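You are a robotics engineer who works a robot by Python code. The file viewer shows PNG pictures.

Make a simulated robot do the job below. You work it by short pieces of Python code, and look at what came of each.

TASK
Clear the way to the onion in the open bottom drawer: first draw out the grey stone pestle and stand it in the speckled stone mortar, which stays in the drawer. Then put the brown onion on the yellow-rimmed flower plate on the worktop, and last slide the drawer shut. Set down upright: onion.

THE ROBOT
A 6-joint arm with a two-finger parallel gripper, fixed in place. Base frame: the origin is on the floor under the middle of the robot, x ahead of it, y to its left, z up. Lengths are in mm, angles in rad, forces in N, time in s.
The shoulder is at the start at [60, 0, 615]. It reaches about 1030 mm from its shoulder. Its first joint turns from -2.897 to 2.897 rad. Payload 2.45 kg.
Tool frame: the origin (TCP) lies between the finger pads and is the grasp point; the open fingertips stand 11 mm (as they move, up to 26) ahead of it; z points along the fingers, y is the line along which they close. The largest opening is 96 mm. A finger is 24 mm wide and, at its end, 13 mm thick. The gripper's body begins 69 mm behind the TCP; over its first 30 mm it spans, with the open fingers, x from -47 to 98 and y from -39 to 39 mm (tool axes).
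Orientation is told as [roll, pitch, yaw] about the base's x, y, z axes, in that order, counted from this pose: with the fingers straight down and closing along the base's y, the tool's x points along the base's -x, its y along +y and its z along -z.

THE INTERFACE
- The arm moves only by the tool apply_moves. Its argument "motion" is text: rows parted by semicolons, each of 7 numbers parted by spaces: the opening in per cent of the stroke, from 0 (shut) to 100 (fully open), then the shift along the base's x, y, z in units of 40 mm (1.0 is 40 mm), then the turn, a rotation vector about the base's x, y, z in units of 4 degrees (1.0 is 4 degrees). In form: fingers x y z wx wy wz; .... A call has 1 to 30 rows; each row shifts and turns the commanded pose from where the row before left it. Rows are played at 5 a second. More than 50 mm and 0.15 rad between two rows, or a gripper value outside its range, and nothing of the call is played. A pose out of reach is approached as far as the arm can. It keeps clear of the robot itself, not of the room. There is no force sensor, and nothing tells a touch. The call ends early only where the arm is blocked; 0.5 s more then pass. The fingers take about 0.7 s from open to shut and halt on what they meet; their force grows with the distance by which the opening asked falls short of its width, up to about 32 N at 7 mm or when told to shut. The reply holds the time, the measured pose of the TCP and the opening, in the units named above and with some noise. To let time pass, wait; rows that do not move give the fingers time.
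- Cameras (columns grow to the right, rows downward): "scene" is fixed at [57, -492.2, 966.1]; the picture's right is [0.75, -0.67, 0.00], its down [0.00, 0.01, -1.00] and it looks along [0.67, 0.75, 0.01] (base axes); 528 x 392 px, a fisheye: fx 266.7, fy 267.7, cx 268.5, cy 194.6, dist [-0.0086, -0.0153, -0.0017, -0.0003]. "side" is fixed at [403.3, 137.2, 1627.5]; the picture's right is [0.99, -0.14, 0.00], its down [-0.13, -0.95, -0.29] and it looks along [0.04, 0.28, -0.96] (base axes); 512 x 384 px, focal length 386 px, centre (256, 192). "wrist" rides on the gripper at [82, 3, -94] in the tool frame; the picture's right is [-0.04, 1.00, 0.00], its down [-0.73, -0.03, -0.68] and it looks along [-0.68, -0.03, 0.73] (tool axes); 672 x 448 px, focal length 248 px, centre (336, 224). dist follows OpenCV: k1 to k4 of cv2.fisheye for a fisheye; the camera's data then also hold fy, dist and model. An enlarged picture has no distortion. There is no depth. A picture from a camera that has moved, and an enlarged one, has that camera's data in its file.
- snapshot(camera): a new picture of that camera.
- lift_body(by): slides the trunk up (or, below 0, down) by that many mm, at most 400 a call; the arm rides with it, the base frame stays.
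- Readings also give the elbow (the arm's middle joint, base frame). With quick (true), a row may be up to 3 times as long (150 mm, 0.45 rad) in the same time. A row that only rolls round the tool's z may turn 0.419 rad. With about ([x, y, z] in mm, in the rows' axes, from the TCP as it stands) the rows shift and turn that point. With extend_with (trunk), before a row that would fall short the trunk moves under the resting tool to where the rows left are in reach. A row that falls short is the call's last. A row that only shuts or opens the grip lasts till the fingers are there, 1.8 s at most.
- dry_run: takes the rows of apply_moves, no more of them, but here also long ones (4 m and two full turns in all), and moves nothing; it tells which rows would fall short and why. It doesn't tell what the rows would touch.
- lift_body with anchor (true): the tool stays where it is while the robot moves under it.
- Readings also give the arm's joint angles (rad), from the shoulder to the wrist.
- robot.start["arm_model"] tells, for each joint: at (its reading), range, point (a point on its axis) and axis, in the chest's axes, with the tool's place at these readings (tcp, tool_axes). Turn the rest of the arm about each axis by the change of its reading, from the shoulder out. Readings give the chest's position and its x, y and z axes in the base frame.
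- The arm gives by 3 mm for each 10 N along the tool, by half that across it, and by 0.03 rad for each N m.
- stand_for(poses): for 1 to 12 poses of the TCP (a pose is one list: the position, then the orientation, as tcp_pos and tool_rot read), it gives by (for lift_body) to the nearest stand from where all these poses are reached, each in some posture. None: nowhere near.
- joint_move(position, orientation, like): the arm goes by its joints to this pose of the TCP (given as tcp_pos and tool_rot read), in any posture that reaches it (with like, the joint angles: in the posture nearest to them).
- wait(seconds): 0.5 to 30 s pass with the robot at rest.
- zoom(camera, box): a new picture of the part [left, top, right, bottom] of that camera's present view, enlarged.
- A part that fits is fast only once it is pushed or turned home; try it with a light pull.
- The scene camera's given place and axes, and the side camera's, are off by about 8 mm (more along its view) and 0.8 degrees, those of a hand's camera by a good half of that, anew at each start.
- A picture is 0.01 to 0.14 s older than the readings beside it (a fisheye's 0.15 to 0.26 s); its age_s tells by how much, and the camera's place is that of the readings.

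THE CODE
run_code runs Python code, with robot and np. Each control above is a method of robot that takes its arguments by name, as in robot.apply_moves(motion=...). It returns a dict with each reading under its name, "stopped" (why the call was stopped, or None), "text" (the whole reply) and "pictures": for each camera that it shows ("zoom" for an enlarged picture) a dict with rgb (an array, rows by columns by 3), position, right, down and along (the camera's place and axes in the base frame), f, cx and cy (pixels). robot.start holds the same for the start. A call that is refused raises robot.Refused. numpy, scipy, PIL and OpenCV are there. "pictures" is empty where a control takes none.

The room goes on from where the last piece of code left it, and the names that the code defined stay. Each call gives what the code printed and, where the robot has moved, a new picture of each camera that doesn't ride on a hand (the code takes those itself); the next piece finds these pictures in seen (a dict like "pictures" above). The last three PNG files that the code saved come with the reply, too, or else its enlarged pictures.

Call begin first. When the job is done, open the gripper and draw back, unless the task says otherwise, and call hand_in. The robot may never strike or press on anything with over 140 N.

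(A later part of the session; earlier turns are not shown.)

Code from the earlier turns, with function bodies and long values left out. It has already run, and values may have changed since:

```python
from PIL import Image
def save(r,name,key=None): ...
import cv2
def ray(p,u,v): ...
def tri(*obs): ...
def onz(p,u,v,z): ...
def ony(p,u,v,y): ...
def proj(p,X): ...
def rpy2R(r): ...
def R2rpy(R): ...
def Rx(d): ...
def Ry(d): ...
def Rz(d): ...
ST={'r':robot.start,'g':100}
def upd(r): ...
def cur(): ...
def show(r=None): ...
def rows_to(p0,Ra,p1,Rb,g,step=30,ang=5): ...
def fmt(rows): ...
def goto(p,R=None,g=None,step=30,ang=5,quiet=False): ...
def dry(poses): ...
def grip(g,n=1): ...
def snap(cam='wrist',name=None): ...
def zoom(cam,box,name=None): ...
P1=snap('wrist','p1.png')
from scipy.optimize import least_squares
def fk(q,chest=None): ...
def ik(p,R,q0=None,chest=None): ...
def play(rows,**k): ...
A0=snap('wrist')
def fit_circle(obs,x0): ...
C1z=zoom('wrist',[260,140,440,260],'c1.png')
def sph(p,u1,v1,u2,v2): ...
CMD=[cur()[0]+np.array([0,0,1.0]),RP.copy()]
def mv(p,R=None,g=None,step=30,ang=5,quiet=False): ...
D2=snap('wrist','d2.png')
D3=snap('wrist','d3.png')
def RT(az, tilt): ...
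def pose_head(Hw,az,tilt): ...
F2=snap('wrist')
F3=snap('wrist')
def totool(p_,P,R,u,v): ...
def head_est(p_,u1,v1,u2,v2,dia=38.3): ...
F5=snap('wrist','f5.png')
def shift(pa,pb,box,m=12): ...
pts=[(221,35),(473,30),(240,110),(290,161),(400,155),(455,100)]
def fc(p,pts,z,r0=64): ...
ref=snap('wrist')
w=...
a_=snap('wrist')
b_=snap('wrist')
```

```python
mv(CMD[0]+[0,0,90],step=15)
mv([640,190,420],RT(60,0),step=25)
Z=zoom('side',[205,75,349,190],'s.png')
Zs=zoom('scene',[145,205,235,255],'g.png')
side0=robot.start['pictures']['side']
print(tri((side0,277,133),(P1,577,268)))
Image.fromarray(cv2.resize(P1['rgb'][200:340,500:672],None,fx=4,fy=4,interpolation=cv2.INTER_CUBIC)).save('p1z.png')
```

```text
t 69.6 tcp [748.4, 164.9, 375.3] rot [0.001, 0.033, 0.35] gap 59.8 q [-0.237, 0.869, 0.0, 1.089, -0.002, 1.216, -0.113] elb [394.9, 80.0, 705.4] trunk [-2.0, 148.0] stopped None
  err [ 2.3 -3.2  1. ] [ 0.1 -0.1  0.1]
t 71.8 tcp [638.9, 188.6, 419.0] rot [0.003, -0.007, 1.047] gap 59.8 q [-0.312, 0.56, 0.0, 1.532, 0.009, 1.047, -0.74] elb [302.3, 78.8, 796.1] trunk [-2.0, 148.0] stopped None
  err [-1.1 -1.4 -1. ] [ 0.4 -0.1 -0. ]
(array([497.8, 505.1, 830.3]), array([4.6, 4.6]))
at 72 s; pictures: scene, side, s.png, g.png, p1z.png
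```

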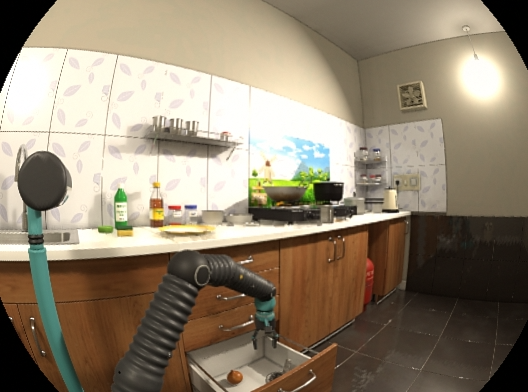

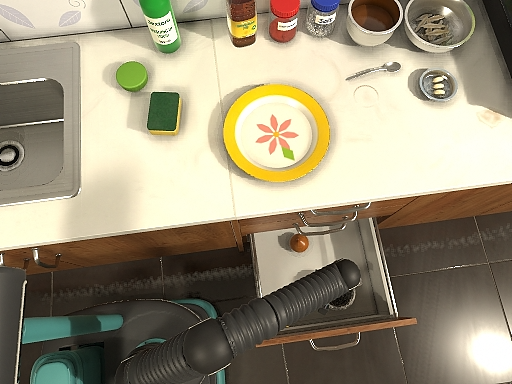

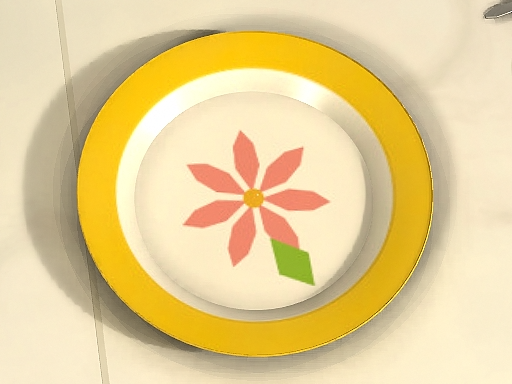

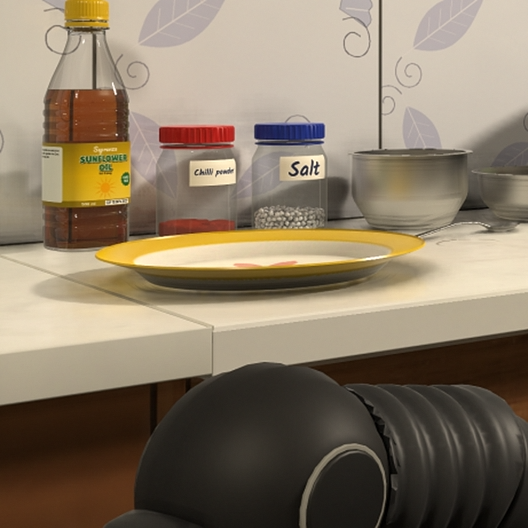

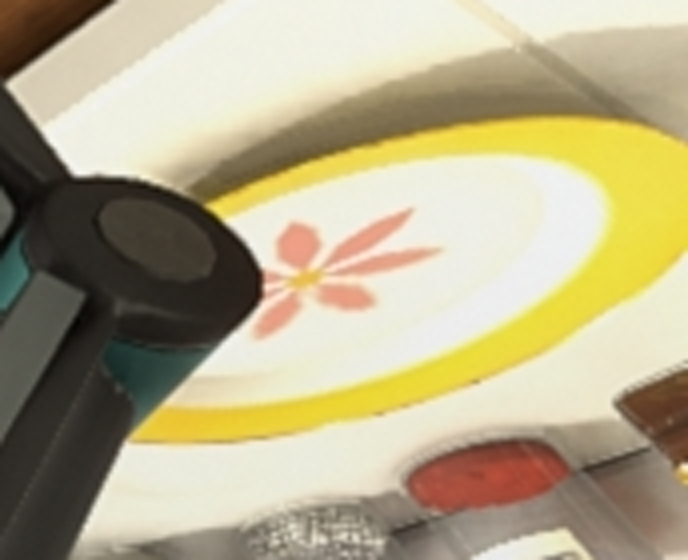

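```python
CMD[0]=cur()[0]
RO=RT(90,22)
for p,R in [([498,505,870],RT(55,22)),([498,505,950],RT(55,22)),([560,220,950],RT(55,22)),([560,220,950],RT(90,22))]:
    ch=[-0.8,0.3,614.7];q,ok=ik(np.array(p,float),R,[-.6,.5,0,1.0,0,1.6,-.5],ch);print(p,np.round(q,2).tolist(),ok,fk(q,ch)[2][5],fk(q,ch)[2][3])
mv([598,250,340],RT(90,15),g=100,step=20,ang=4)
O1=snap('wrist')
mv([598,300,255],RO,step=15,ang=3)
O2=snap('wrist')
Image.fromarray(np.vstack([O1['rgb'],O2['rgb']])).save('f.png')
G=zoom('scene',[205,320,285,392],'g.png')
```

```text
[498, 505, 870] [-0.84, 0.44, 0.0, 0.97, 0.05, 1.35, -0.12] True [ 450.4  437.1 1075.5] [201.9 159.6 973.9]
[498, 505, 950] [-0.84, 0.61, 0.0, 0.45, 0.05, 1.7, -0.11] True [ 450.4  437.1 1155.5] [239.8 201.9 933.3]
[560, 220, 950] [-0.32, 0.19, 0.0, 1.11, 0.22, 1.52, -0.61] True [ 512.4  152.  1155.5] [ 171.2   37.8 1015.7]
[560, 220, 950] [-0.27, 0.31, 0.0, 0.94, 0.38, 1.77, -1.21] True [ 560.   137.1 1155.5] [220.   44.2 998.1]
t 74.0 tcp [601.2, 249.5, 340.6] rot [-0.005, -0.264, 1.576] gap 95.6 q [-0.34, 0.595, 0.0, 1.73, 0.365, 0.757, -1.492] elb [313.0, 88.1, 789.4] trunk [-2.0, 148.0] stopped None
  err [ 3.2 -0.5  0.6] [ 0.1 -0.3  0.2]
t 75.7 tcp [599.8, 298.6, 254.9] rot [0.003, -0.382, 1.567] gap 95.6 q [-0.38, 0.761, 0.0, 1.724, 0.649, 0.611, -1.716] elb [355.2, 117.1, 740.3] trunk [-2.0, 148.0] stopped None
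  err [ 1.8 -1.4 -0.1] [-0.1  0.2 -0.2]
at 76 s; pictures: scene, side, f.png, g.png
```

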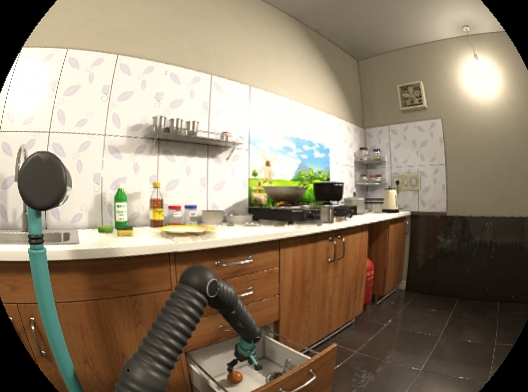

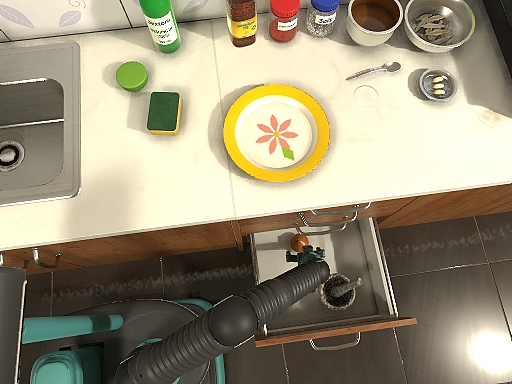

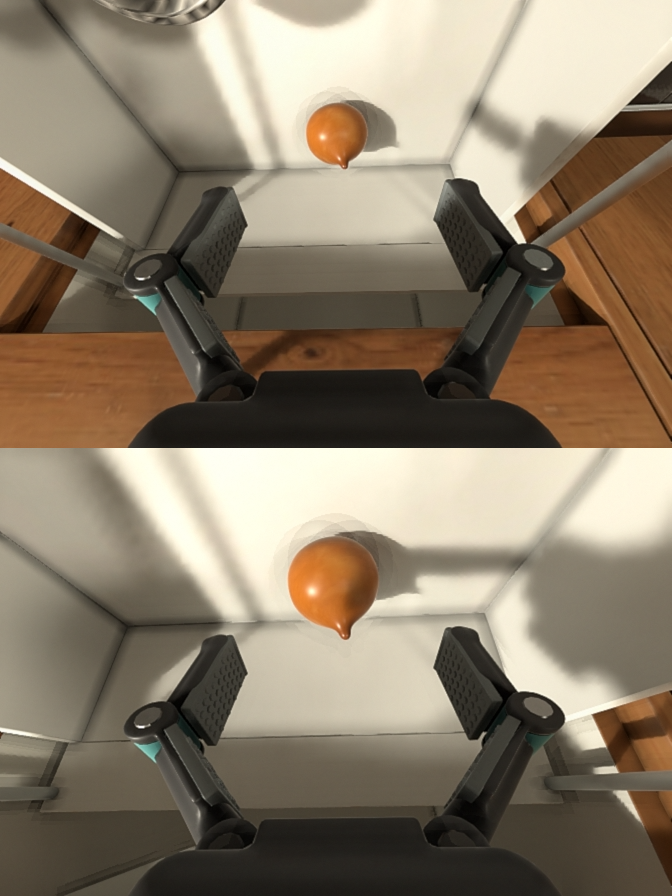

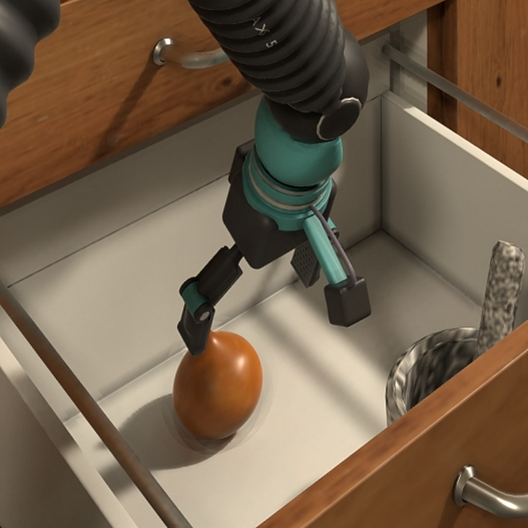

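```python
def onion_contour(p,X0):
    hsv=cv2.cvtColor(p['rgb'],cv2.COLOR_RGB2HSV)
    m=((hsv[...,0]>3)&(hsv[...,0]<22)&(hsv[...,1]>140)).astype(np.uint8)
    m=cv2.morphologyEx(m,cv2.MORPH_CLOSE,np.ones((3,3),np.uint8))
    cs,_=cv2.findContours(m,cv2.RETR_EXTERNAL,cv2.CHAIN_APPROX_NONE)
    u,v=proj(p,X0)
    c_=max(cs,key=lambda c:cv2.pointPolygonTest(c,(float(u),float(v)),True))
    return c_[:,0,:].astype(float)
X0=np.array([600,347,168.]);obs=[]
for nm,p in dict(O1=O1,O2=O2,C1z=C1z,A0=A0,D2=D2,D3=D3,F2=F2,F5=F5).items():
    c_=onion_contour(p,X0)[::3];obs.append((p,np.array([ray(p,u,v)[1] for u,v in c_])))
def f(x,obs):
    r=[]
    S=np.array([1,1,x[3]/x[4]])
    for p,D in obs:
        Ds=D*S;Ds/=np.linalg.norm(Ds,axis=1)[:,None];w_=(x[:3]-p['position'])*S
        r+=list(np.linalg.norm(np.cross(Ds,w_),axis=1)-x[3])
    return r
s=least_squares(f,[600,347,168,36,32],args=(obs,),loss='cauchy',f_scale=1);print(s.x,np.median(np.abs(s.fun)))
s=least_squares(f,[600,347,168,36,32],args=(obs[:6],),loss='cauchy',f_scale=1);print(s.x,np.median(np.abs(s.fun)))
print(tri((O1,344,165),(O2,345,186),(D2,606,313),(D3,545,267),(F2,529,231),(C1z,465,392)))
```

```text
[600.4 347.6 161.9  35.3  33.2] 1.9804044702426324
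[601.6 344.8 163.7  34.9  32.1] 1.649155661947006
(array([591.5, 353.6, 205.3]), array([4.9, 5.4, 2.1, 1.1, 5.9, 3.8]))
at 76 s; pictures: none, as the robot has not moved
```

```python
Z1=zoom('wrist',[243,80,423,200],'z1.png')
mv([598,265,255],RO,step=15)
Z2=zoom('scene',[220,362,250,390],'z2.png')
Image.fromarray(np.hstack([D2['rgb'][120:340,440:660],F2['rgb'][80:300,380:600],F3['rgb'][110:330,360:580]])).resize((1320,440)).save('z3.png')
```

```text
t 76.7 tcp [600.3, 264.7, 257.5] rot [0.0, -0.383, 1.567] gap 95.6 q [-0.325, 0.735, 0.0, 1.768, 0.663, 0.616, -1.785] elb [352.9, 100.6, 748.6] trunk [-2.0, 148.0] stopped None
  err [ 2.3 -0.3  2.5] [-0.1  0.  -0.2]
at 77 s; pictures: scene, side, z1.png, z2.png, z3.png
```

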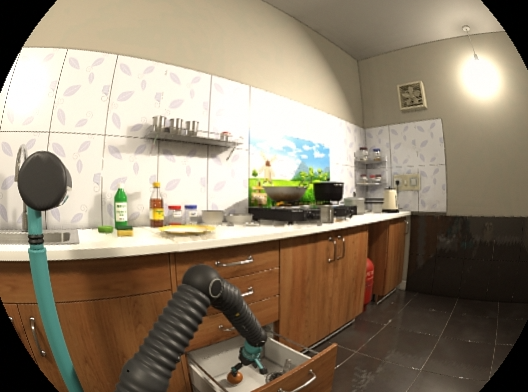

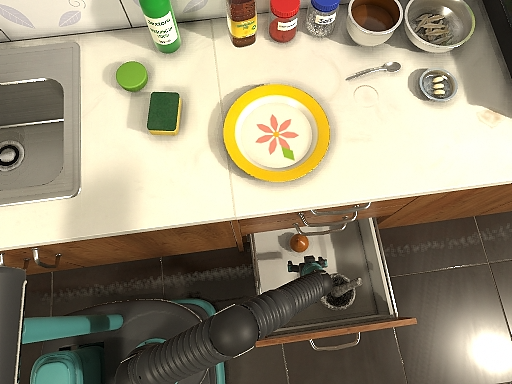

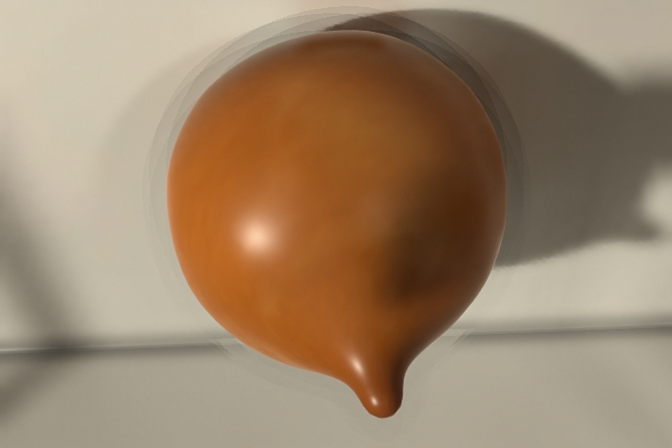

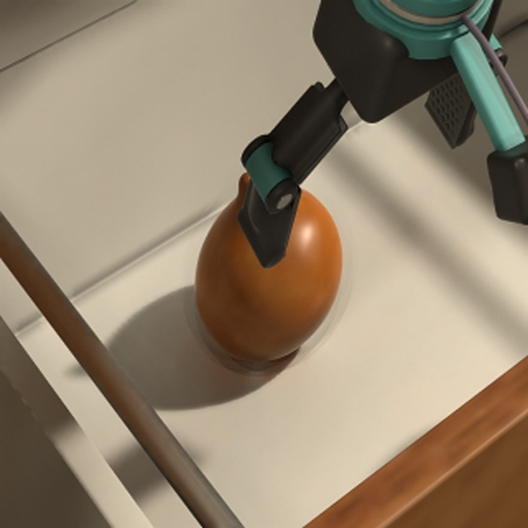

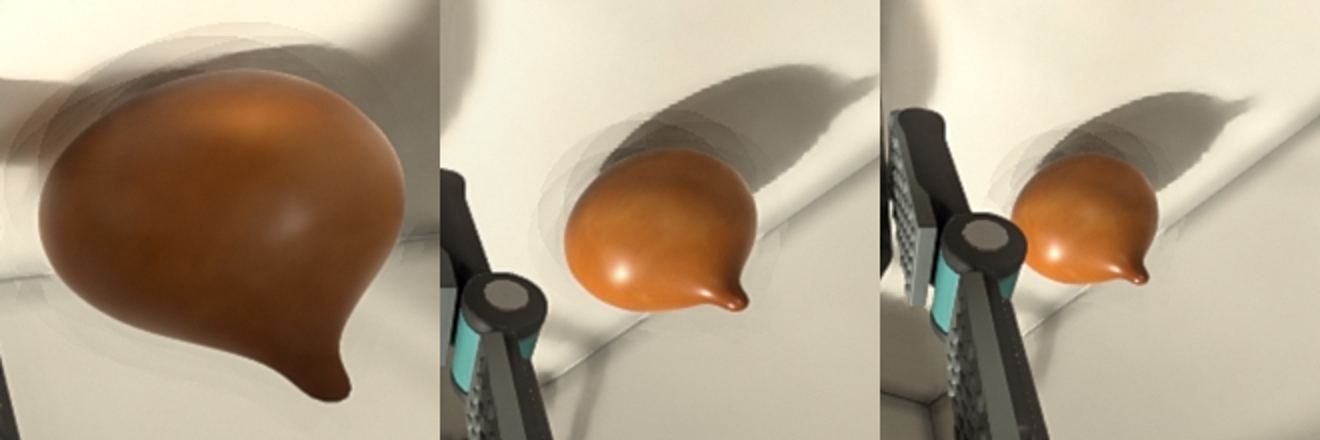

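```python
CMD[0]=np.array([599.5,265,256.])
mv([601,312,240],RO,step=15)
mv([601,331,196],RO,step=10)
O3=snap('wrist')
mv([601.5,344,164],RO,step=8)
O4=snap('wrist')
Image.fromarray(np.vstack([O3['rgb'],O4['rgb']])).save('f.png')
G=zoom('scene',[210,335,270,392],'g.png')
```

```text
t 78.0 tcp [600.9, 313.9, 239.5] rot [0.002, -0.382, 1.564] gap 95.6 q [-0.401, 0.799, 0.0, 1.7, 0.665, 0.592, -1.712] elb [357.7, 126.3, 728.9] trunk [-2.0, 148.0] stopped None
  err [-0.1  1.9 -0.5] [-0.1  0.1 -0.3]
t 79.3 tcp [600.6, 331.5, 194.8] rot [0.002, -0.382, 1.564] gap 95.6 q [-0.431, 0.888, 0.0, 1.662, 0.719, 0.541, -1.751] elb [377.5, 147.0, 697.5] trunk [-2.0, 148.0] stopped None
  err [-0.4  0.5 -1.2] [-0.1  0.1 -0.3]
t 80.6 tcp [601.5, 345.5, 164.5] rot [0.003, -0.382, 1.566] gap 95.6 q [-0.45, 0.958, 0.0, 1.62, 0.754, 0.515, -1.773] elb [386.3, 157.4, 672.2] trunk [-2.0, 148.0] stopped None
  err [0.  1.5 0.5] [-0.1  0.2 -0.2]
at 81 s; pictures: scene, side, f.png, g.png
```

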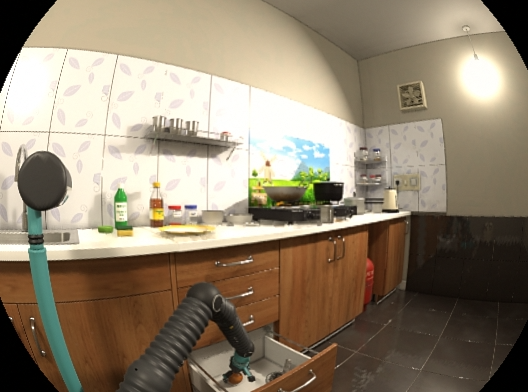

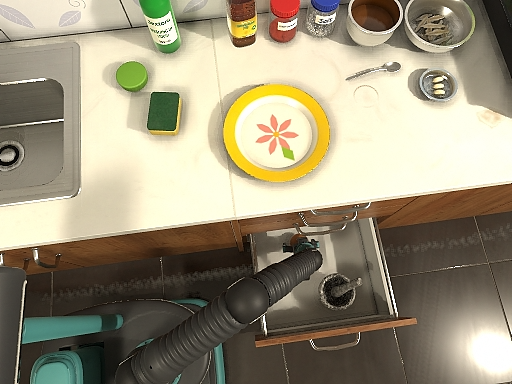

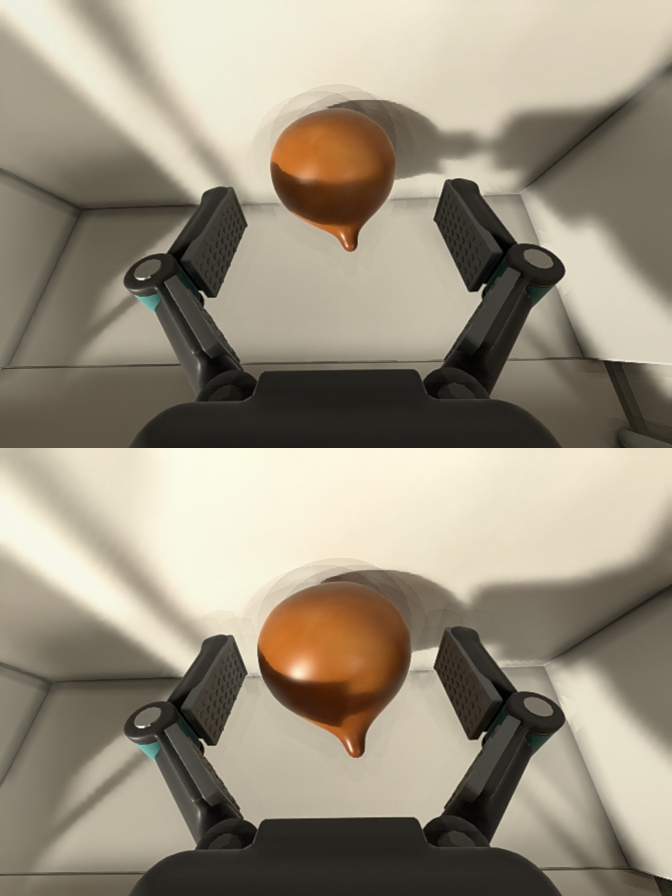

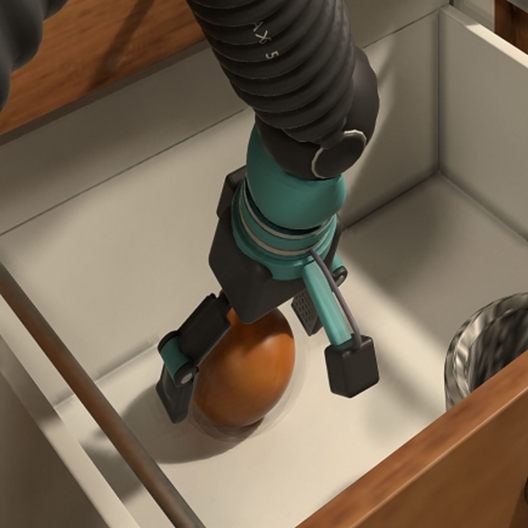

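```python
mv([604,340,162],RO,step=5)
O5=snap('wrist')
grip(84,2);grip(77,2);grip(72,2)
gp=ST['r']['finger_gap']
grip(66,3)
O6=snap('wrist');Pg,Rg=cur()
mv([603,332,185],RO,step=6)
O7=snap('wrist')
Image.fromarray(np.vstack([O5['rgb'][90:350],O6['rgb'][90:350],O7['rgb'][90:350]])).save('f.png')
```

```text
t 81.3 tcp [605.9, 339.7, 162.6] rot [0.002, -0.384, 1.566] gap 95.6 q [-0.442, 0.962, 0.0, 1.62, 0.757, 0.515, -1.784] elb [389.2, 155.7, 671.9] trunk [-2.0, 148.0] stopped None
  err [ 1.9 -0.3  0.6] [ 0.   0.1 -0.2]
t 82.3 tcp [605.9, 340.8, 162.5] rot [0.003, -0.384, 1.574] gap 80.8 q [-0.442, 0.96, 0.0, 1.618, 0.752, 0.52, -1.785] elb [389.2, 155.7, 671.9] trunk [-2.0, 148.0] stopped None
t 83.5 tcp [605.9, 340.9, 162.0] rot [0.002, -0.383, 1.575] gap 73.6 q [-0.442, 0.962, 0.0, 1.616, 0.752, 0.52, -1.785] elb [389.2, 155.7, 671.9] trunk [-2.0, 148.0] stopped None
t 84.5 tcp [605.9, 340.9, 162.0] rot [0.003, -0.383, 1.575] gap 73.0 q [-0.442, 0.962, 0.0, 1.616, 0.75, 0.522, -1.784] elb [389.2, 155.7, 671.9] trunk [-2.0, 148.0] stopped None
t 85.5 tcp [605.9, 340.9, 162.1] rot [0.003, -0.383, 1.575] gap 73.0 q [-0.442, 0.962, 0.0, 1.616, 0.75, 0.522, -1.784] elb [389.2, 155.7, 671.9] trunk [-2.0, 148.0] stopped None
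t 86.8 tcp [603.4, 333.3, 185.4] rot [0.003, -0.383, 1.575] gap 73.0 q [-0.431, 0.915, 0.0, 1.641, 0.721, 0.543, -1.761] elb [379.4, 149.2, 687.9] trunk [-2.0, 148.0] stopped None
  err [0.4 1.3 0.4] [-0.1  0.2  0.3]
at 87 s; pictures: scene, side, f.png
```

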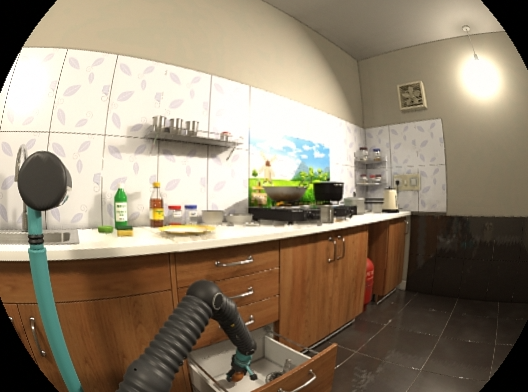

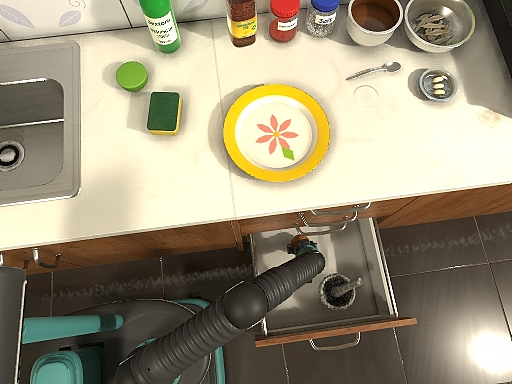

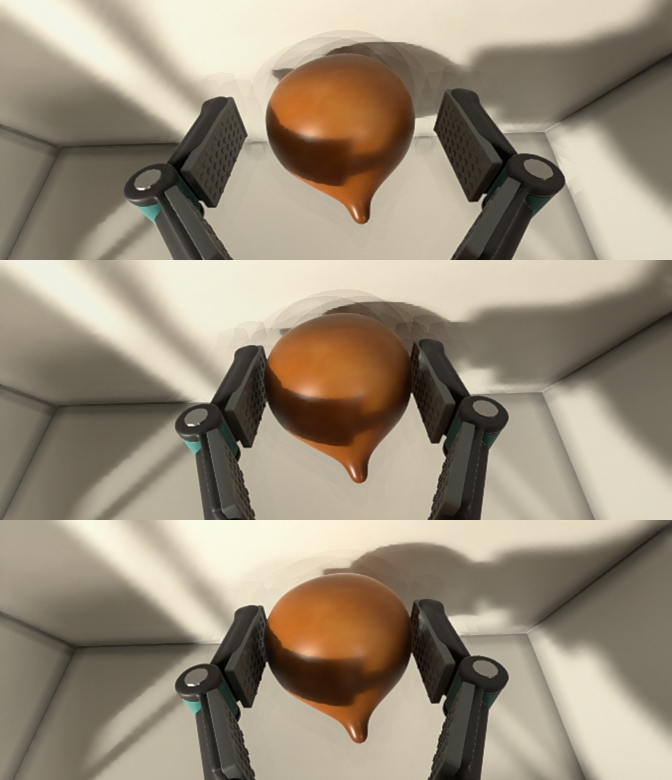

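```python
RO2=RT(60,22)
dry([([590,280,250],RO),([575,220,400],RO),([560,200,600],RO2),([540,200,800],RO2)])
mv([590,280,250],RO,step=15)
mv([575,220,400],RO,step=25)
mv([560,200,600],RO2,step=30,ang=4)
r=upd(robot.lift_body(by=147));show()
CMD[0]=cur()[0]
mv([520,220,960],RO2,step=30)
Q1=snap('wrist','q1.png')
```

```text
every row is in reach
t 88.4 tcp [591.6, 281.0, 249.4] rot [0.003, -0.383, 1.575] gap 73.0 q [-0.358, 0.745, 0.0, 1.778, 0.681, 0.592, -1.784] elb [351.2, 111.6, 746.8] trunk [-2.0, 148.0] stopped None
  err [ 1.6  1.  -0.6] [-0.1  0.2  0.3]
t 90.3 tcp [575.9, 218.4, 398.3] rot [0.003, -0.382, 1.572] gap 73.0 q [-0.257, 0.449, 0.0, 1.831, 0.511, 0.833, -1.66] elb [267.4, 53.2, 825.0] trunk [-2.0, 148.0] stopped None
  err [ 0.9 -1.6 -1.7] [-0.1  0.2  0.1]
t 92.2 tcp [562.4, 199.2, 601.8] rot [0.002, -0.385, 1.043] gap 73.0 q [-0.271, 0.138, 0.0, 1.709, 0.312, 1.035, -0.899] elb [154.0, 22.9, 871.6] trunk [-2.0, 148.0] stopped None
  err [ 2.4 -0.8  1.8] [ 0.1  0.1 -0.2]
t 94.5 tcp [560.3, 200.3, 747.4] rot [0.002, -0.385, 1.045] gap 73.0 q [-0.269, 0.14, 0.0, 1.71, 0.314, 1.033, -0.902] elb [155.2, 26.9, 1019.8] trunk [-149.0, 1.0] stopped None
t 96.6 tcp [522.3, 219.8, 960.7] rot [0.002, -0.385, 1.045] gap 73.0 q [-0.337, 0.117, 0.0, 1.175, 0.25, 1.553, -0.677] elb [142.7, 28.0, 1023.3] trunk [-149.0, 1.0] stopped None
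  err [ 2.3 -0.2  0.7] [ 0.1  0.1 -0.1]
at 97 s; pictures: scene, side, q1.png
```

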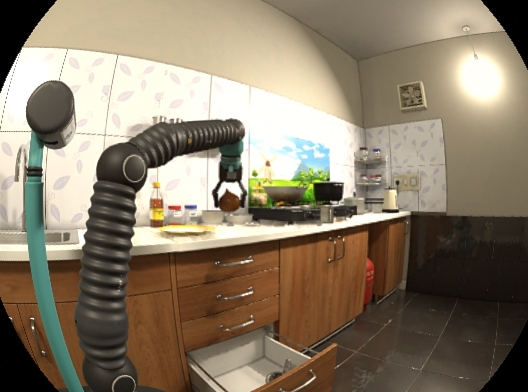

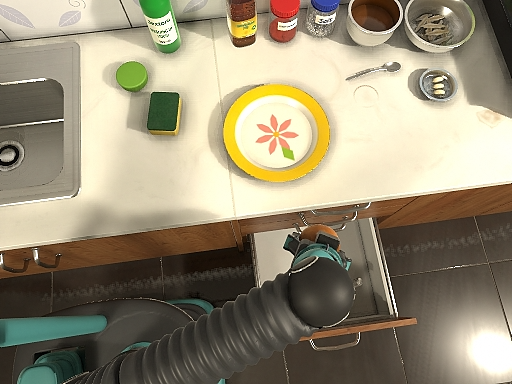

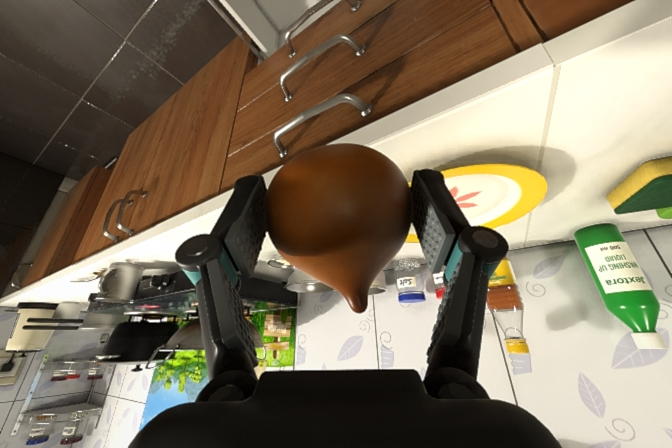

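```python
dry([([450,460,960],RO2),([540,490,950],RO2),([498,505,870],RO2)])
mv([440,480,960],RO2,step=25)
Q2=zoom('wrist',[200,20,440,180],'q2.png')
mv([545,480,950],RO2,step=20)
Q3=zoom('wrist',[300,10,540,170],'q3.png')
```

```text
would fall short: row 2 (row 2: the arm is stretched; short by 13.0 mm and 0.0 rad; another posture of the arm reaches the last pose; with extend_with the robot looks for a place from which the rows are in reach)
t 99.3 tcp [442.9, 480.0, 960.3] rot [0.002, -0.385, 1.045] gap 73.0 q [-0.873, 0.374, 0.0, 0.819, 0.066, 1.569, -0.159] elb [180.2, 144.1, 985.9] trunk [-149.0, 1.0] stopped None
  err [2.9 0.  0.3] [ 0.1  0.1 -0.1]
NOTE ['out of reach, approached as far as the arm can: row 6 (row 6: the arm is stretched; short by 12.0 mm and 0.0 rad)']
STOP None
t 100.8 tcp [534.7, 478.7, 950.5] rot [0.002, -0.387, 1.045] gap 73.0 q [-0.754, 0.726, 0.0, 0.218, 0.115, 1.824, -0.243] elb [283.4, 209.3, 897.3] trunk [-149.0, 1.0] stopped None
  err [-10.3  -1.3   0.5] [ 0.2  0.  -0.1]
at 101 s; pictures: scene, side, q2.png, q3.png
```

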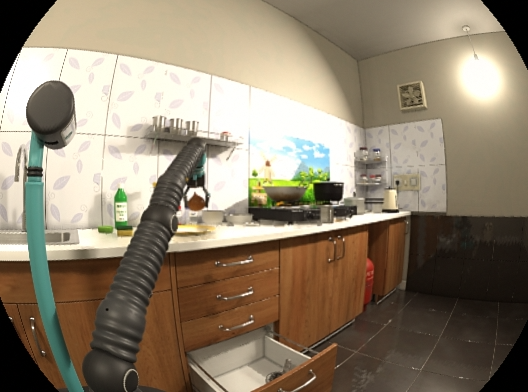

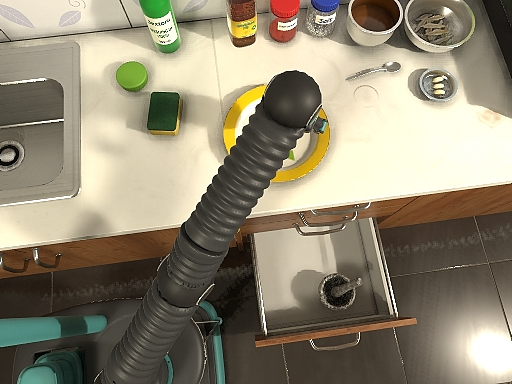

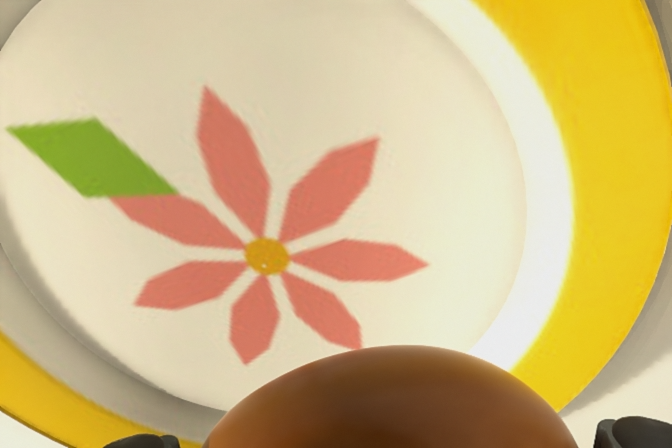

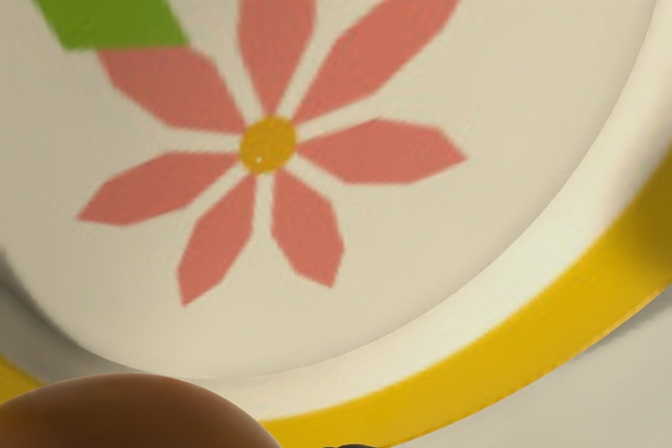

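```python
for a_,b_ in [((267,256),(268,144)),((428,264),(467,158)),((135,303),(77,218)),((246,365),(184,306)),((179,193),(189,45))]:
    print(tri((Q2,*a_),(Q3,*b_)))
PC,_=tri((Q2,267,256),(Q3,268,144))
mv([PC[0],PC[1],PC[2]+29+35],RO2,step=12)
Q4=snap('wrist','q4.png')
G=zoom('scene',[150,185,230,250],'g.png')
```

```text
(array([494.6, 498.3, 833.6]), array([0.1, 0.1]))
(array([453.5, 528.9, 833.6]), array([0.1, 0.1]))
(array([545.3, 489.3, 833. ]), array([0.4, 0.4]))
(array([533.8, 531.8, 833.7]), array([0., 0.]))
(array([501.8, 468.5, 833.2]), array([0.3, 0.3]))
t 102.4 tcp [492.4, 497.7, 896.6] rot [0.002, -0.385, 1.045] gap 73.0 q [-0.829, 0.445, 0.0, 0.883, 0.084, 1.435, -0.213] elb [207.5, 160.6, 972.9] trunk [-149.0, 1.0] stopped None
  err [-2.2 -0.6 -1. ] [ 0.1  0.1 -0.1]
at 102 s; pictures: scene, side, q4.png, g.png
```

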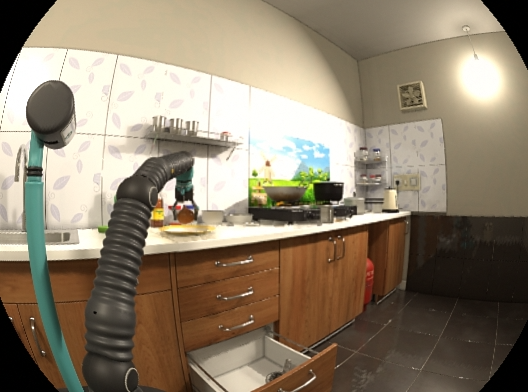

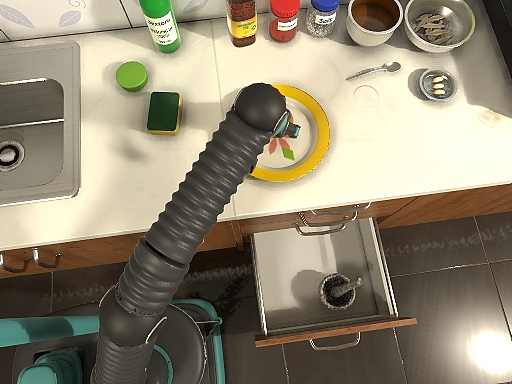

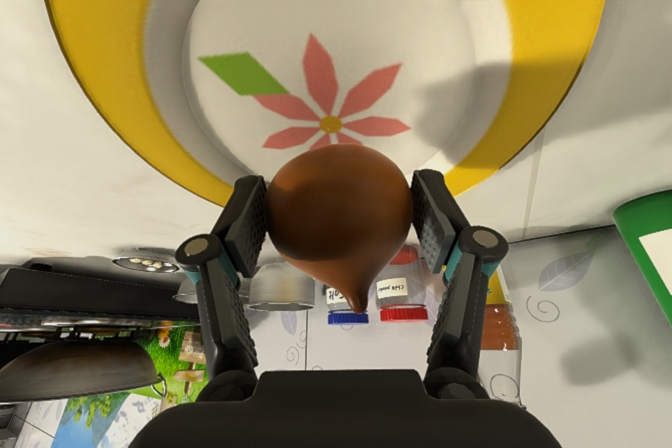

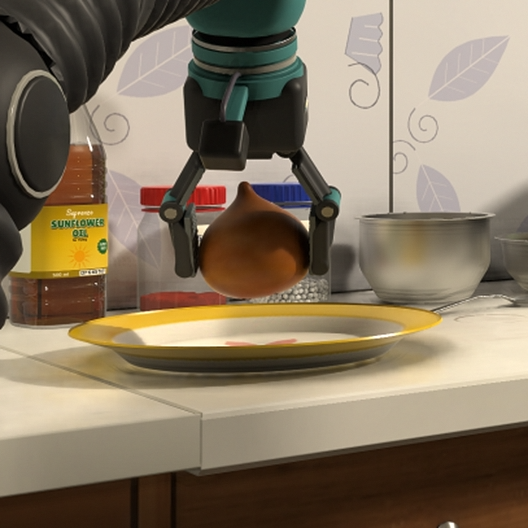

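```python
mv([495.5,499,872],RO2,step=7)
ref=snap('wrist')
e0=None;log=[]
for z in (868,866,864,862,860,858,856):
    mv([495.5,499,z],RO2,step=3,quiet=True)
    w=snap('wrist');e=cur()[0][2]-z;log.append(e)
    print(z,cur()[0],round(e,1),shift(ref,w,(300,30,360,75),m=20))
    if len(log)>1 and e-np.mean(log[:2])>1.8: break
G=zoom('scene',[160,195,220,245],'g.png')
Image.fromarray(w['rgb']).save('f.png')
```

```text
t 103.7 tcp [493.2, 497.8, 872.0] rot [0.002, -0.385, 1.045] gap 73.0 q [-0.824, 0.421, 0.0, 0.993, 0.087, 1.353, -0.225] elb [200.9, 149.6, 978.0] trunk [-149.0, 1.0] stopped None
  err [-2.3 -1.2  0. ] [ 0.1  0.1 -0.1]
868 [495.2 499.5 866.7] -1.3 (-0.6, 4.6, 0.93)
866 [496.1 497.5 864.4] -1.6 (1.4, 8.6, 0.92)
864 [496.5 498.1 864.1] 0.1 (0.8, 13.8, 0.92)
862 [494.4 498.4 862.1] 0.1 (-0.0, 16.1, 0.95)
860 [494.3 498.4 862.1] 2.1 (-0.1, 16.3, 0.95)
at 107 s; pictures: scene, side, g.png, f.png
```

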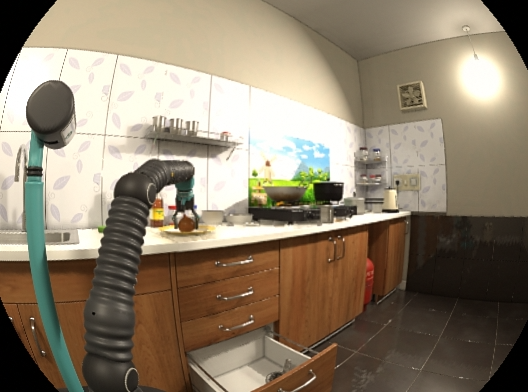

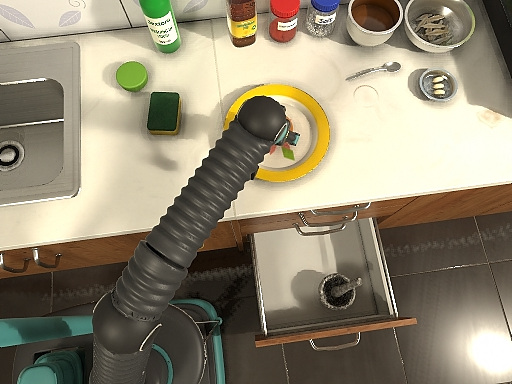

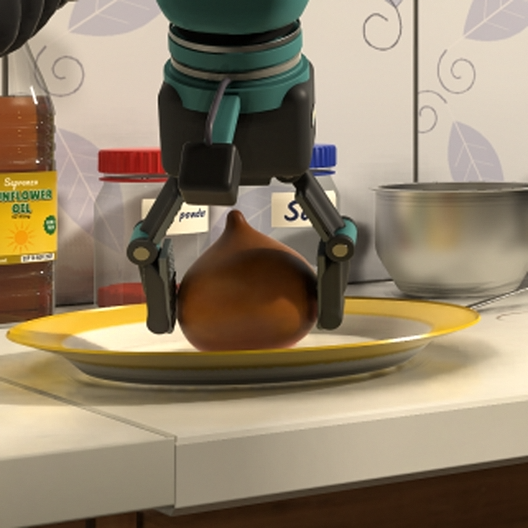

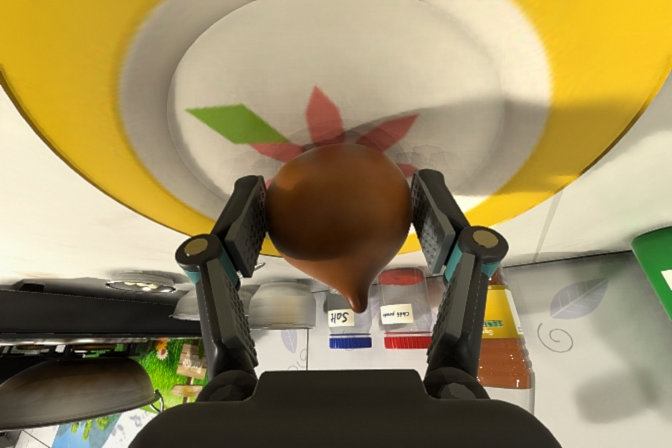

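```python
mv([495.5,499,861.5],RO2,step=3,quiet=True)
grip(75,2);grip(82,3);grip(100,3)
upd(robot.wait(seconds=1))
a_=snap('wrist')
zt=RO2[:,2]
mv(CMD[0]-zt*90,step=12)
b_=snap('wrist')
mv([520,230,960],RO2,step=30)
Image.fromarray(np.vstack([a_['rgb'],b_['rgb']])).save('f.png')
G=zoom('scene',[160,200,220,245],'g.png')
S=zoom('side',[205,75,349,190],'s.png')
```

```text
t 107.9 tcp [495.3, 499.3, 860.2] rot [0.0, -0.384, 1.046] gap 72.1 q [-0.824, 0.417, 0.0, 1.026, 0.087, 1.323, -0.227] elb [199.6, 152.3, 977.9] trunk [-149.0, 1.0] stopped None
t 108.9 tcp [495.4, 499.6, 859.9] rot [0.0, -0.384, 1.046] gap 78.5 q [-0.826, 0.417, 0.0, 1.026, 0.087, 1.323, -0.227] elb [199.6, 152.3, 977.9] trunk [-149.0, 1.0] stopped None
t 110.1 tcp [495.4, 499.8, 860.6] rot [0.0, -0.384, 1.046] gap 95.9 q [-0.826, 0.419, 0.0, 1.023, 0.087, 1.326, -0.227] elb [197.4, 149.8, 976.9] trunk [-149.0, 1.0] stopped None
t 113.1 tcp [477.8, 468.4, 944.7] rot [0.0, -0.384, 1.046] gap 95.9 q [-0.81, 0.401, 0.0, 0.82, 0.089, 1.545, -0.222] elb [200.2, 144.5, 981.7] trunk [-149.0, 1.0] stopped None
  err [-0.8 -1.4 -0.2] [ 0.  -0.  -0.1]
t 115.3 tcp [518.9, 229.1, 958.7] rot [0.003, -0.385, 1.047] gap 95.9 q [-0.356, 0.113, 0.0, 1.185, 0.244, 1.541, -0.66] elb [143.1, 28.9, 1022.5] trunk [-149.0, 1.0] stopped None
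  err [-1.1 -0.9 -1.3] [0.1 0.1 0.1]
at 115 s; pictures: scene, side, f.png, g.png, s.png
```

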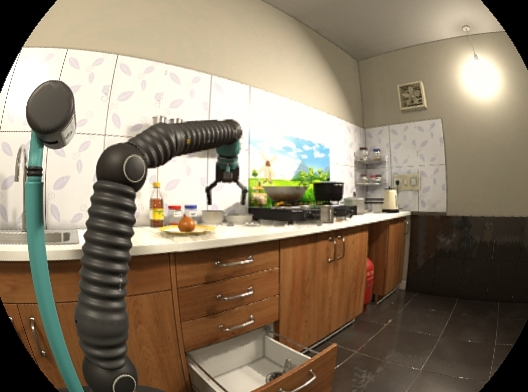

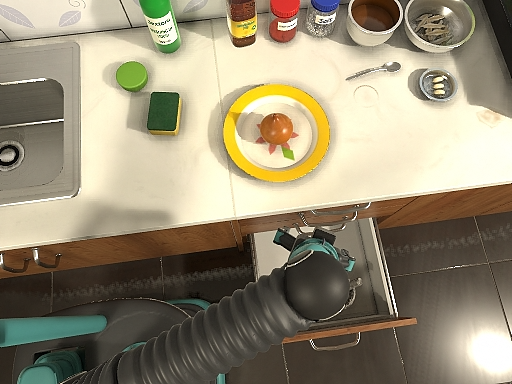

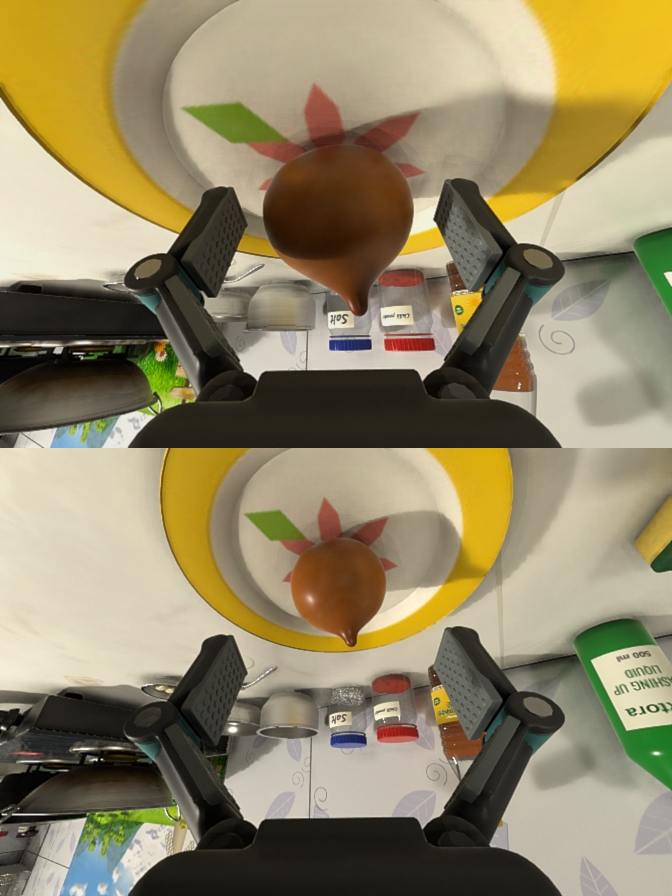

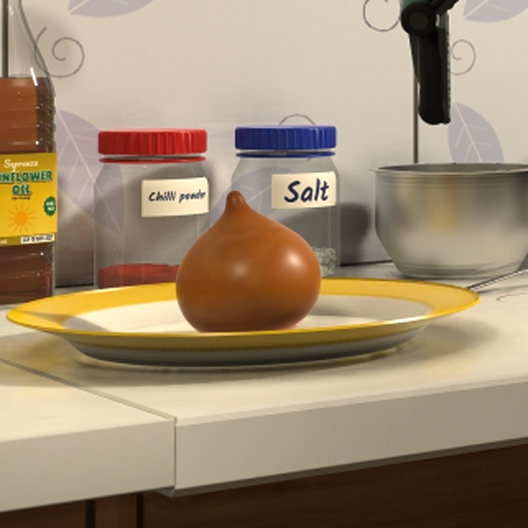

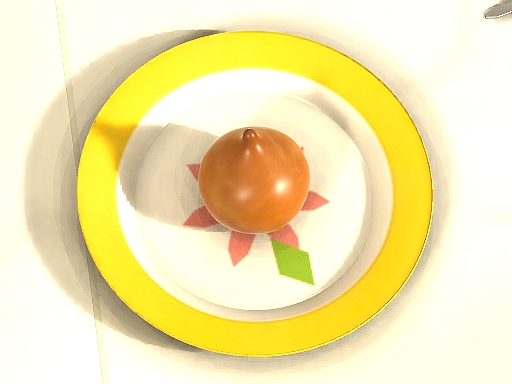

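```python
for sg in (90,-90):
    RH=RT(90,65)@Rz(sg);print(sg,RH[:,0].round(2).tolist())
    q=np.array([0.3,0.8,0,1.5,1.0,1.3,-1.5+np.radians(sg)])
    for p in ([638,-130,400],[638,-30,326],[638,150,326],[638,325,326]):
        q,ok=ik(np.array(p,float),RH,q);print(p,np.round(q,2).tolist(),ok,fk(q)[2][5],fk(q)[2][3])
mv([600,60,750],RT(90,10),step=35)
mv([638,60,520],RT(90,-10),step=30)
H0=snap('wrist','h0.png')
S=zoom('side',[240,195,420,355],'s.png')
```

```text
90 [-1.0, 0.0, 0.0]
[638, -130, 400] [0.52, 1.11, 0.0, 1.35, 0.91, 1.53, -0.99] True [ 638.1 -330.9  493.6] [ 399.3 -194.1  764.4]
[638, -30, 326] [0.38, 1.18, 0.0, 1.46, 1.04, 1.36, -1.09] True [ 638.1 -230.9  419.6] [ 432.2 -148.6  735.7]
[638, 150, 326] [0.09, 1.12, 0.0, 1.62, 1.31, 1.2, -1.14] True [638.1 -50.9 419.6] [452.  -34.5 757.5]
[638, 325, 326] [-0.21, 1.14, 0.0, 1.58, 1.57, 1.09, -1.09] True [638.1 124.1 419.6] [446.5  82.9 752.3]
-90 [1.0, -0.0, -0.0]
[638, -130, 400] [0.52, 1.11, 0.0, 1.35, 0.91, 1.53, -4.13] False [ 638.  -330.8  493.6] [ 399.3 -194.1  764.5]
[638, -30, 326] [0.38, 1.18, 0.0, 1.46, 1.04, 1.36, -4.23] False [ 638.  -230.8  419.6] [ 432.2 -148.6  735.8]
[638, 150, 326] [0.09, 1.12, 0.0, 1.62, 1.31, 1.2, -4.28] False [638.  -50.8 419.6] [451.9 -34.5 757.5]
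[638, 325, 326] [-0.21, 1.14, 0.0, 1.58, 1.57, 1.09, -4.24] False [638.  124.2 419.6] [446.4  82.9 752.3]
t 117.5 tcp [599.6, 59.9, 750.0] rot [0.004, -0.173, 1.568] gap 95.9 q [-0.038, 0.29, 0.0, 1.466, 0.178, 1.386, -1.564] elb [215.4, 4.3, 1000.8] trunk [-149.0, 1.0] stopped None
  err [-0.4 -0.1  0. ] [-0.1  0.2 -0.1]
t 119.5 tcp [637.7, 59.6, 520.0] rot [0.006, 0.176, 1.571] gap 95.9 q [-0.168, 0.569, 0.0, 1.66, -0.211, 0.956, -1.278] elb [317.0, 44.7, 943.3] trunk [-149.0, 1.0] stopped None
  err [-0.3 -0.4  0. ] [-0.1  0.3 -0. ]
at 119 s; pictures: scene, side, h0.png, s.png
```

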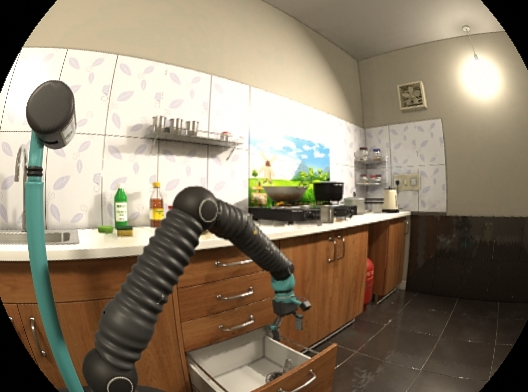

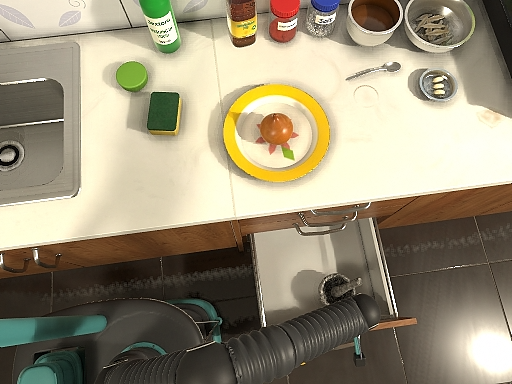

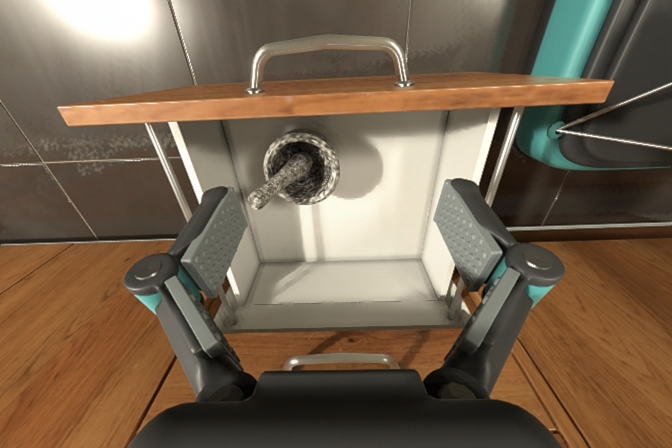

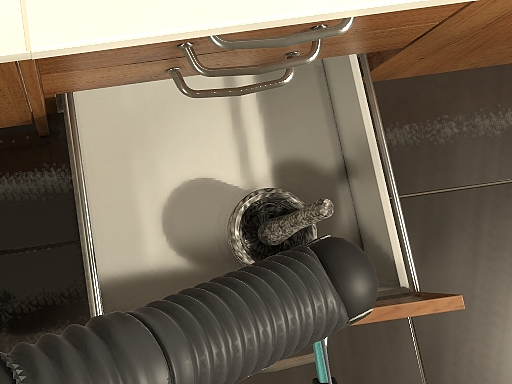

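```python
RH=RT(90,65)@Rz(90)
seq=[([638,-120,480],RT(90,20)),([638,-140,400],RH)]
dry(seq)
mv(*seq[0],step=25,ang=4)
H1=snap('wrist')
mv(*seq[1],g=55,step=25,ang=5)
H2=snap('wrist')
Image.fromarray(np.vstack([H1['rgb'],H2['rgb']])).save('f.png')
```

```text
every row is in reach
t 121.4 tcp [640.6, -121.6, 478.2] rot [-0.002, -0.352, 1.577] gap 95.9 q [0.33, 0.693, 0.0, 1.597, 0.396, 1.007, -2.145] elb [338.3, -96.7, 906.1] trunk [-149.0, 1.0] stopped None
  err [ 2.6 -1.6 -1.8] [ 0.2 -0.1  0.3]
t 125.8 tcp [636.3, -140.0, 398.3] rot [1.138, 0.004, -0.005] gap 52.8 q [0.536, 1.117, 0.0, 1.325, 0.899, 1.545, -0.979] elb [394.0, -200.9, 757.8] trunk [-149.0, 1.0] stopped None
  err [-1.7  0.  -1.7] [ 0.2  0.2 -0.3]
at 126 s; pictures: scene, side, f.png
```

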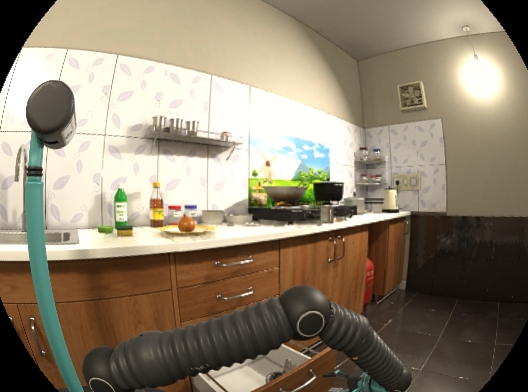

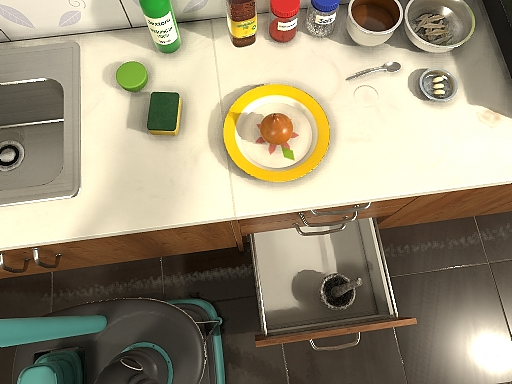

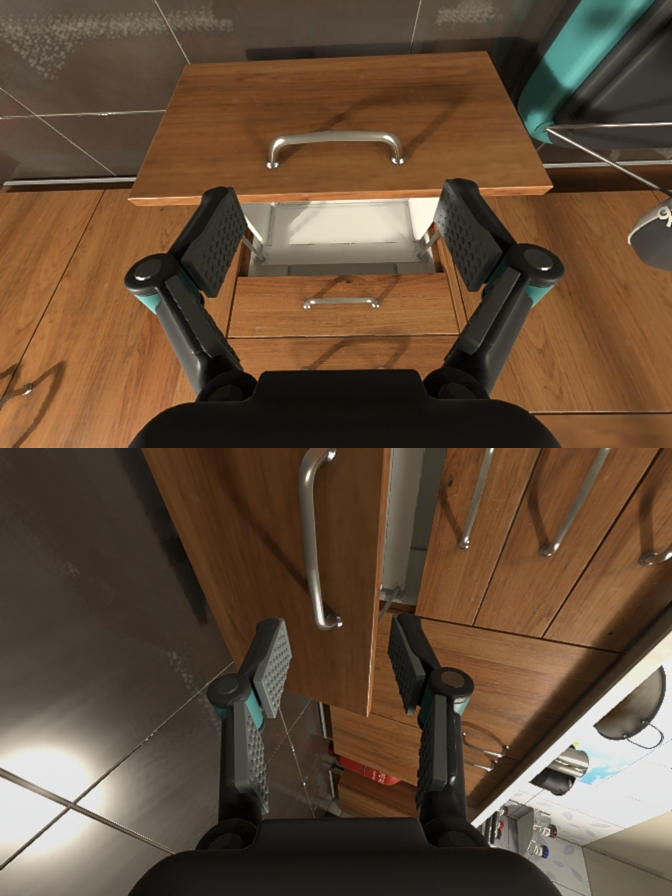

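```python
print('base +x',tri((H0,254,91),(H1,272,165),(H2,336,174)))
print('base -x',tri((H0,404,84),(H1,398,161),(H2,329,6)))
print('bar mid',tri((H0,329,41),(H1,334,135)))
X,_=tri((H0,329,41),(H1,334,135));print(proj(H2,X))
print('top outer +x',tri((H0,57,107),(H1,128,198),(H2,367,269)))
print('top outer -x',tri((H0,615,81),(H1,553,186)))
print('upper handle',tri((H1,341,300),(H0,340,358)),proj(H2,tri((H1,341,300),(H0,340,358))[0]))
print('upper front lower corner +x',tri((H1,237,276),(H2,414,167)))
```

```text
base +x (array([722.4,  16.8, 322.1]), array([2.2, 1.9, 3.9]))
base -x (array([561.8,  15.2, 323.8]), array([0.4, 0.7, 1.1]))
bar mid (array([641.2, -25.6, 317.9]), array([1., 1.]))
[309.1 124.1]
top outer +x (array([897.6,  19.2, 368.6]), array([2.6, 2.3, 4. ]))
top outer -x (array([383.1,  17.9, 367.1]), array([1.6, 1.6]))
upper handle (array([642.1, 339.5, 436.6]), array([0.2, 0.2])) [472.   55.3]
upper front lower corner +x (array([903.3, 386.2, 367.7]), array([4.9, 4.9]))
at 126 s; pictures: none, as the robot has not moved
```

```python
zt=RH[:,2];BAR=np.array([641,-25,320.])
mv(BAR-zt*60,RH,step=15)
H3=snap('wrist')
mv(BAR-zt*6,RH,step=8)
H4=snap('wrist')
Image.fromarray(np.vstack([H3['rgb'],H4['rgb']])).save('f.png')
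```

```text
t 127.5 tcp [641.6, -78.9, 344.5] rot [1.137, 0.002, -0.004] gap 52.8 q [0.449, 1.178, 0.0, 1.377, 0.97, 1.436, -1.04] elb [419.3, -171.4, 737.4] trunk [-149.0, 1.0] stopped None
  err [ 0.6  0.5 -0.9] [ 0.1  0.1 -0.2]
t 129.2 tcp [641.0, -28.6, 321.0] rot [1.137, 0.004, -0.004] gap 52.8 q [0.379, 1.194, 0.0, 1.438, 1.038, 1.365, -1.086] elb [434.5, -147.5, 729.2] trunk [-149.0, 1.0] stopped None
  err [ 0.   1.8 -1.5] [ 0.1  0.2 -0.2]
at 129 s; pictures: scene, side, f.png
```

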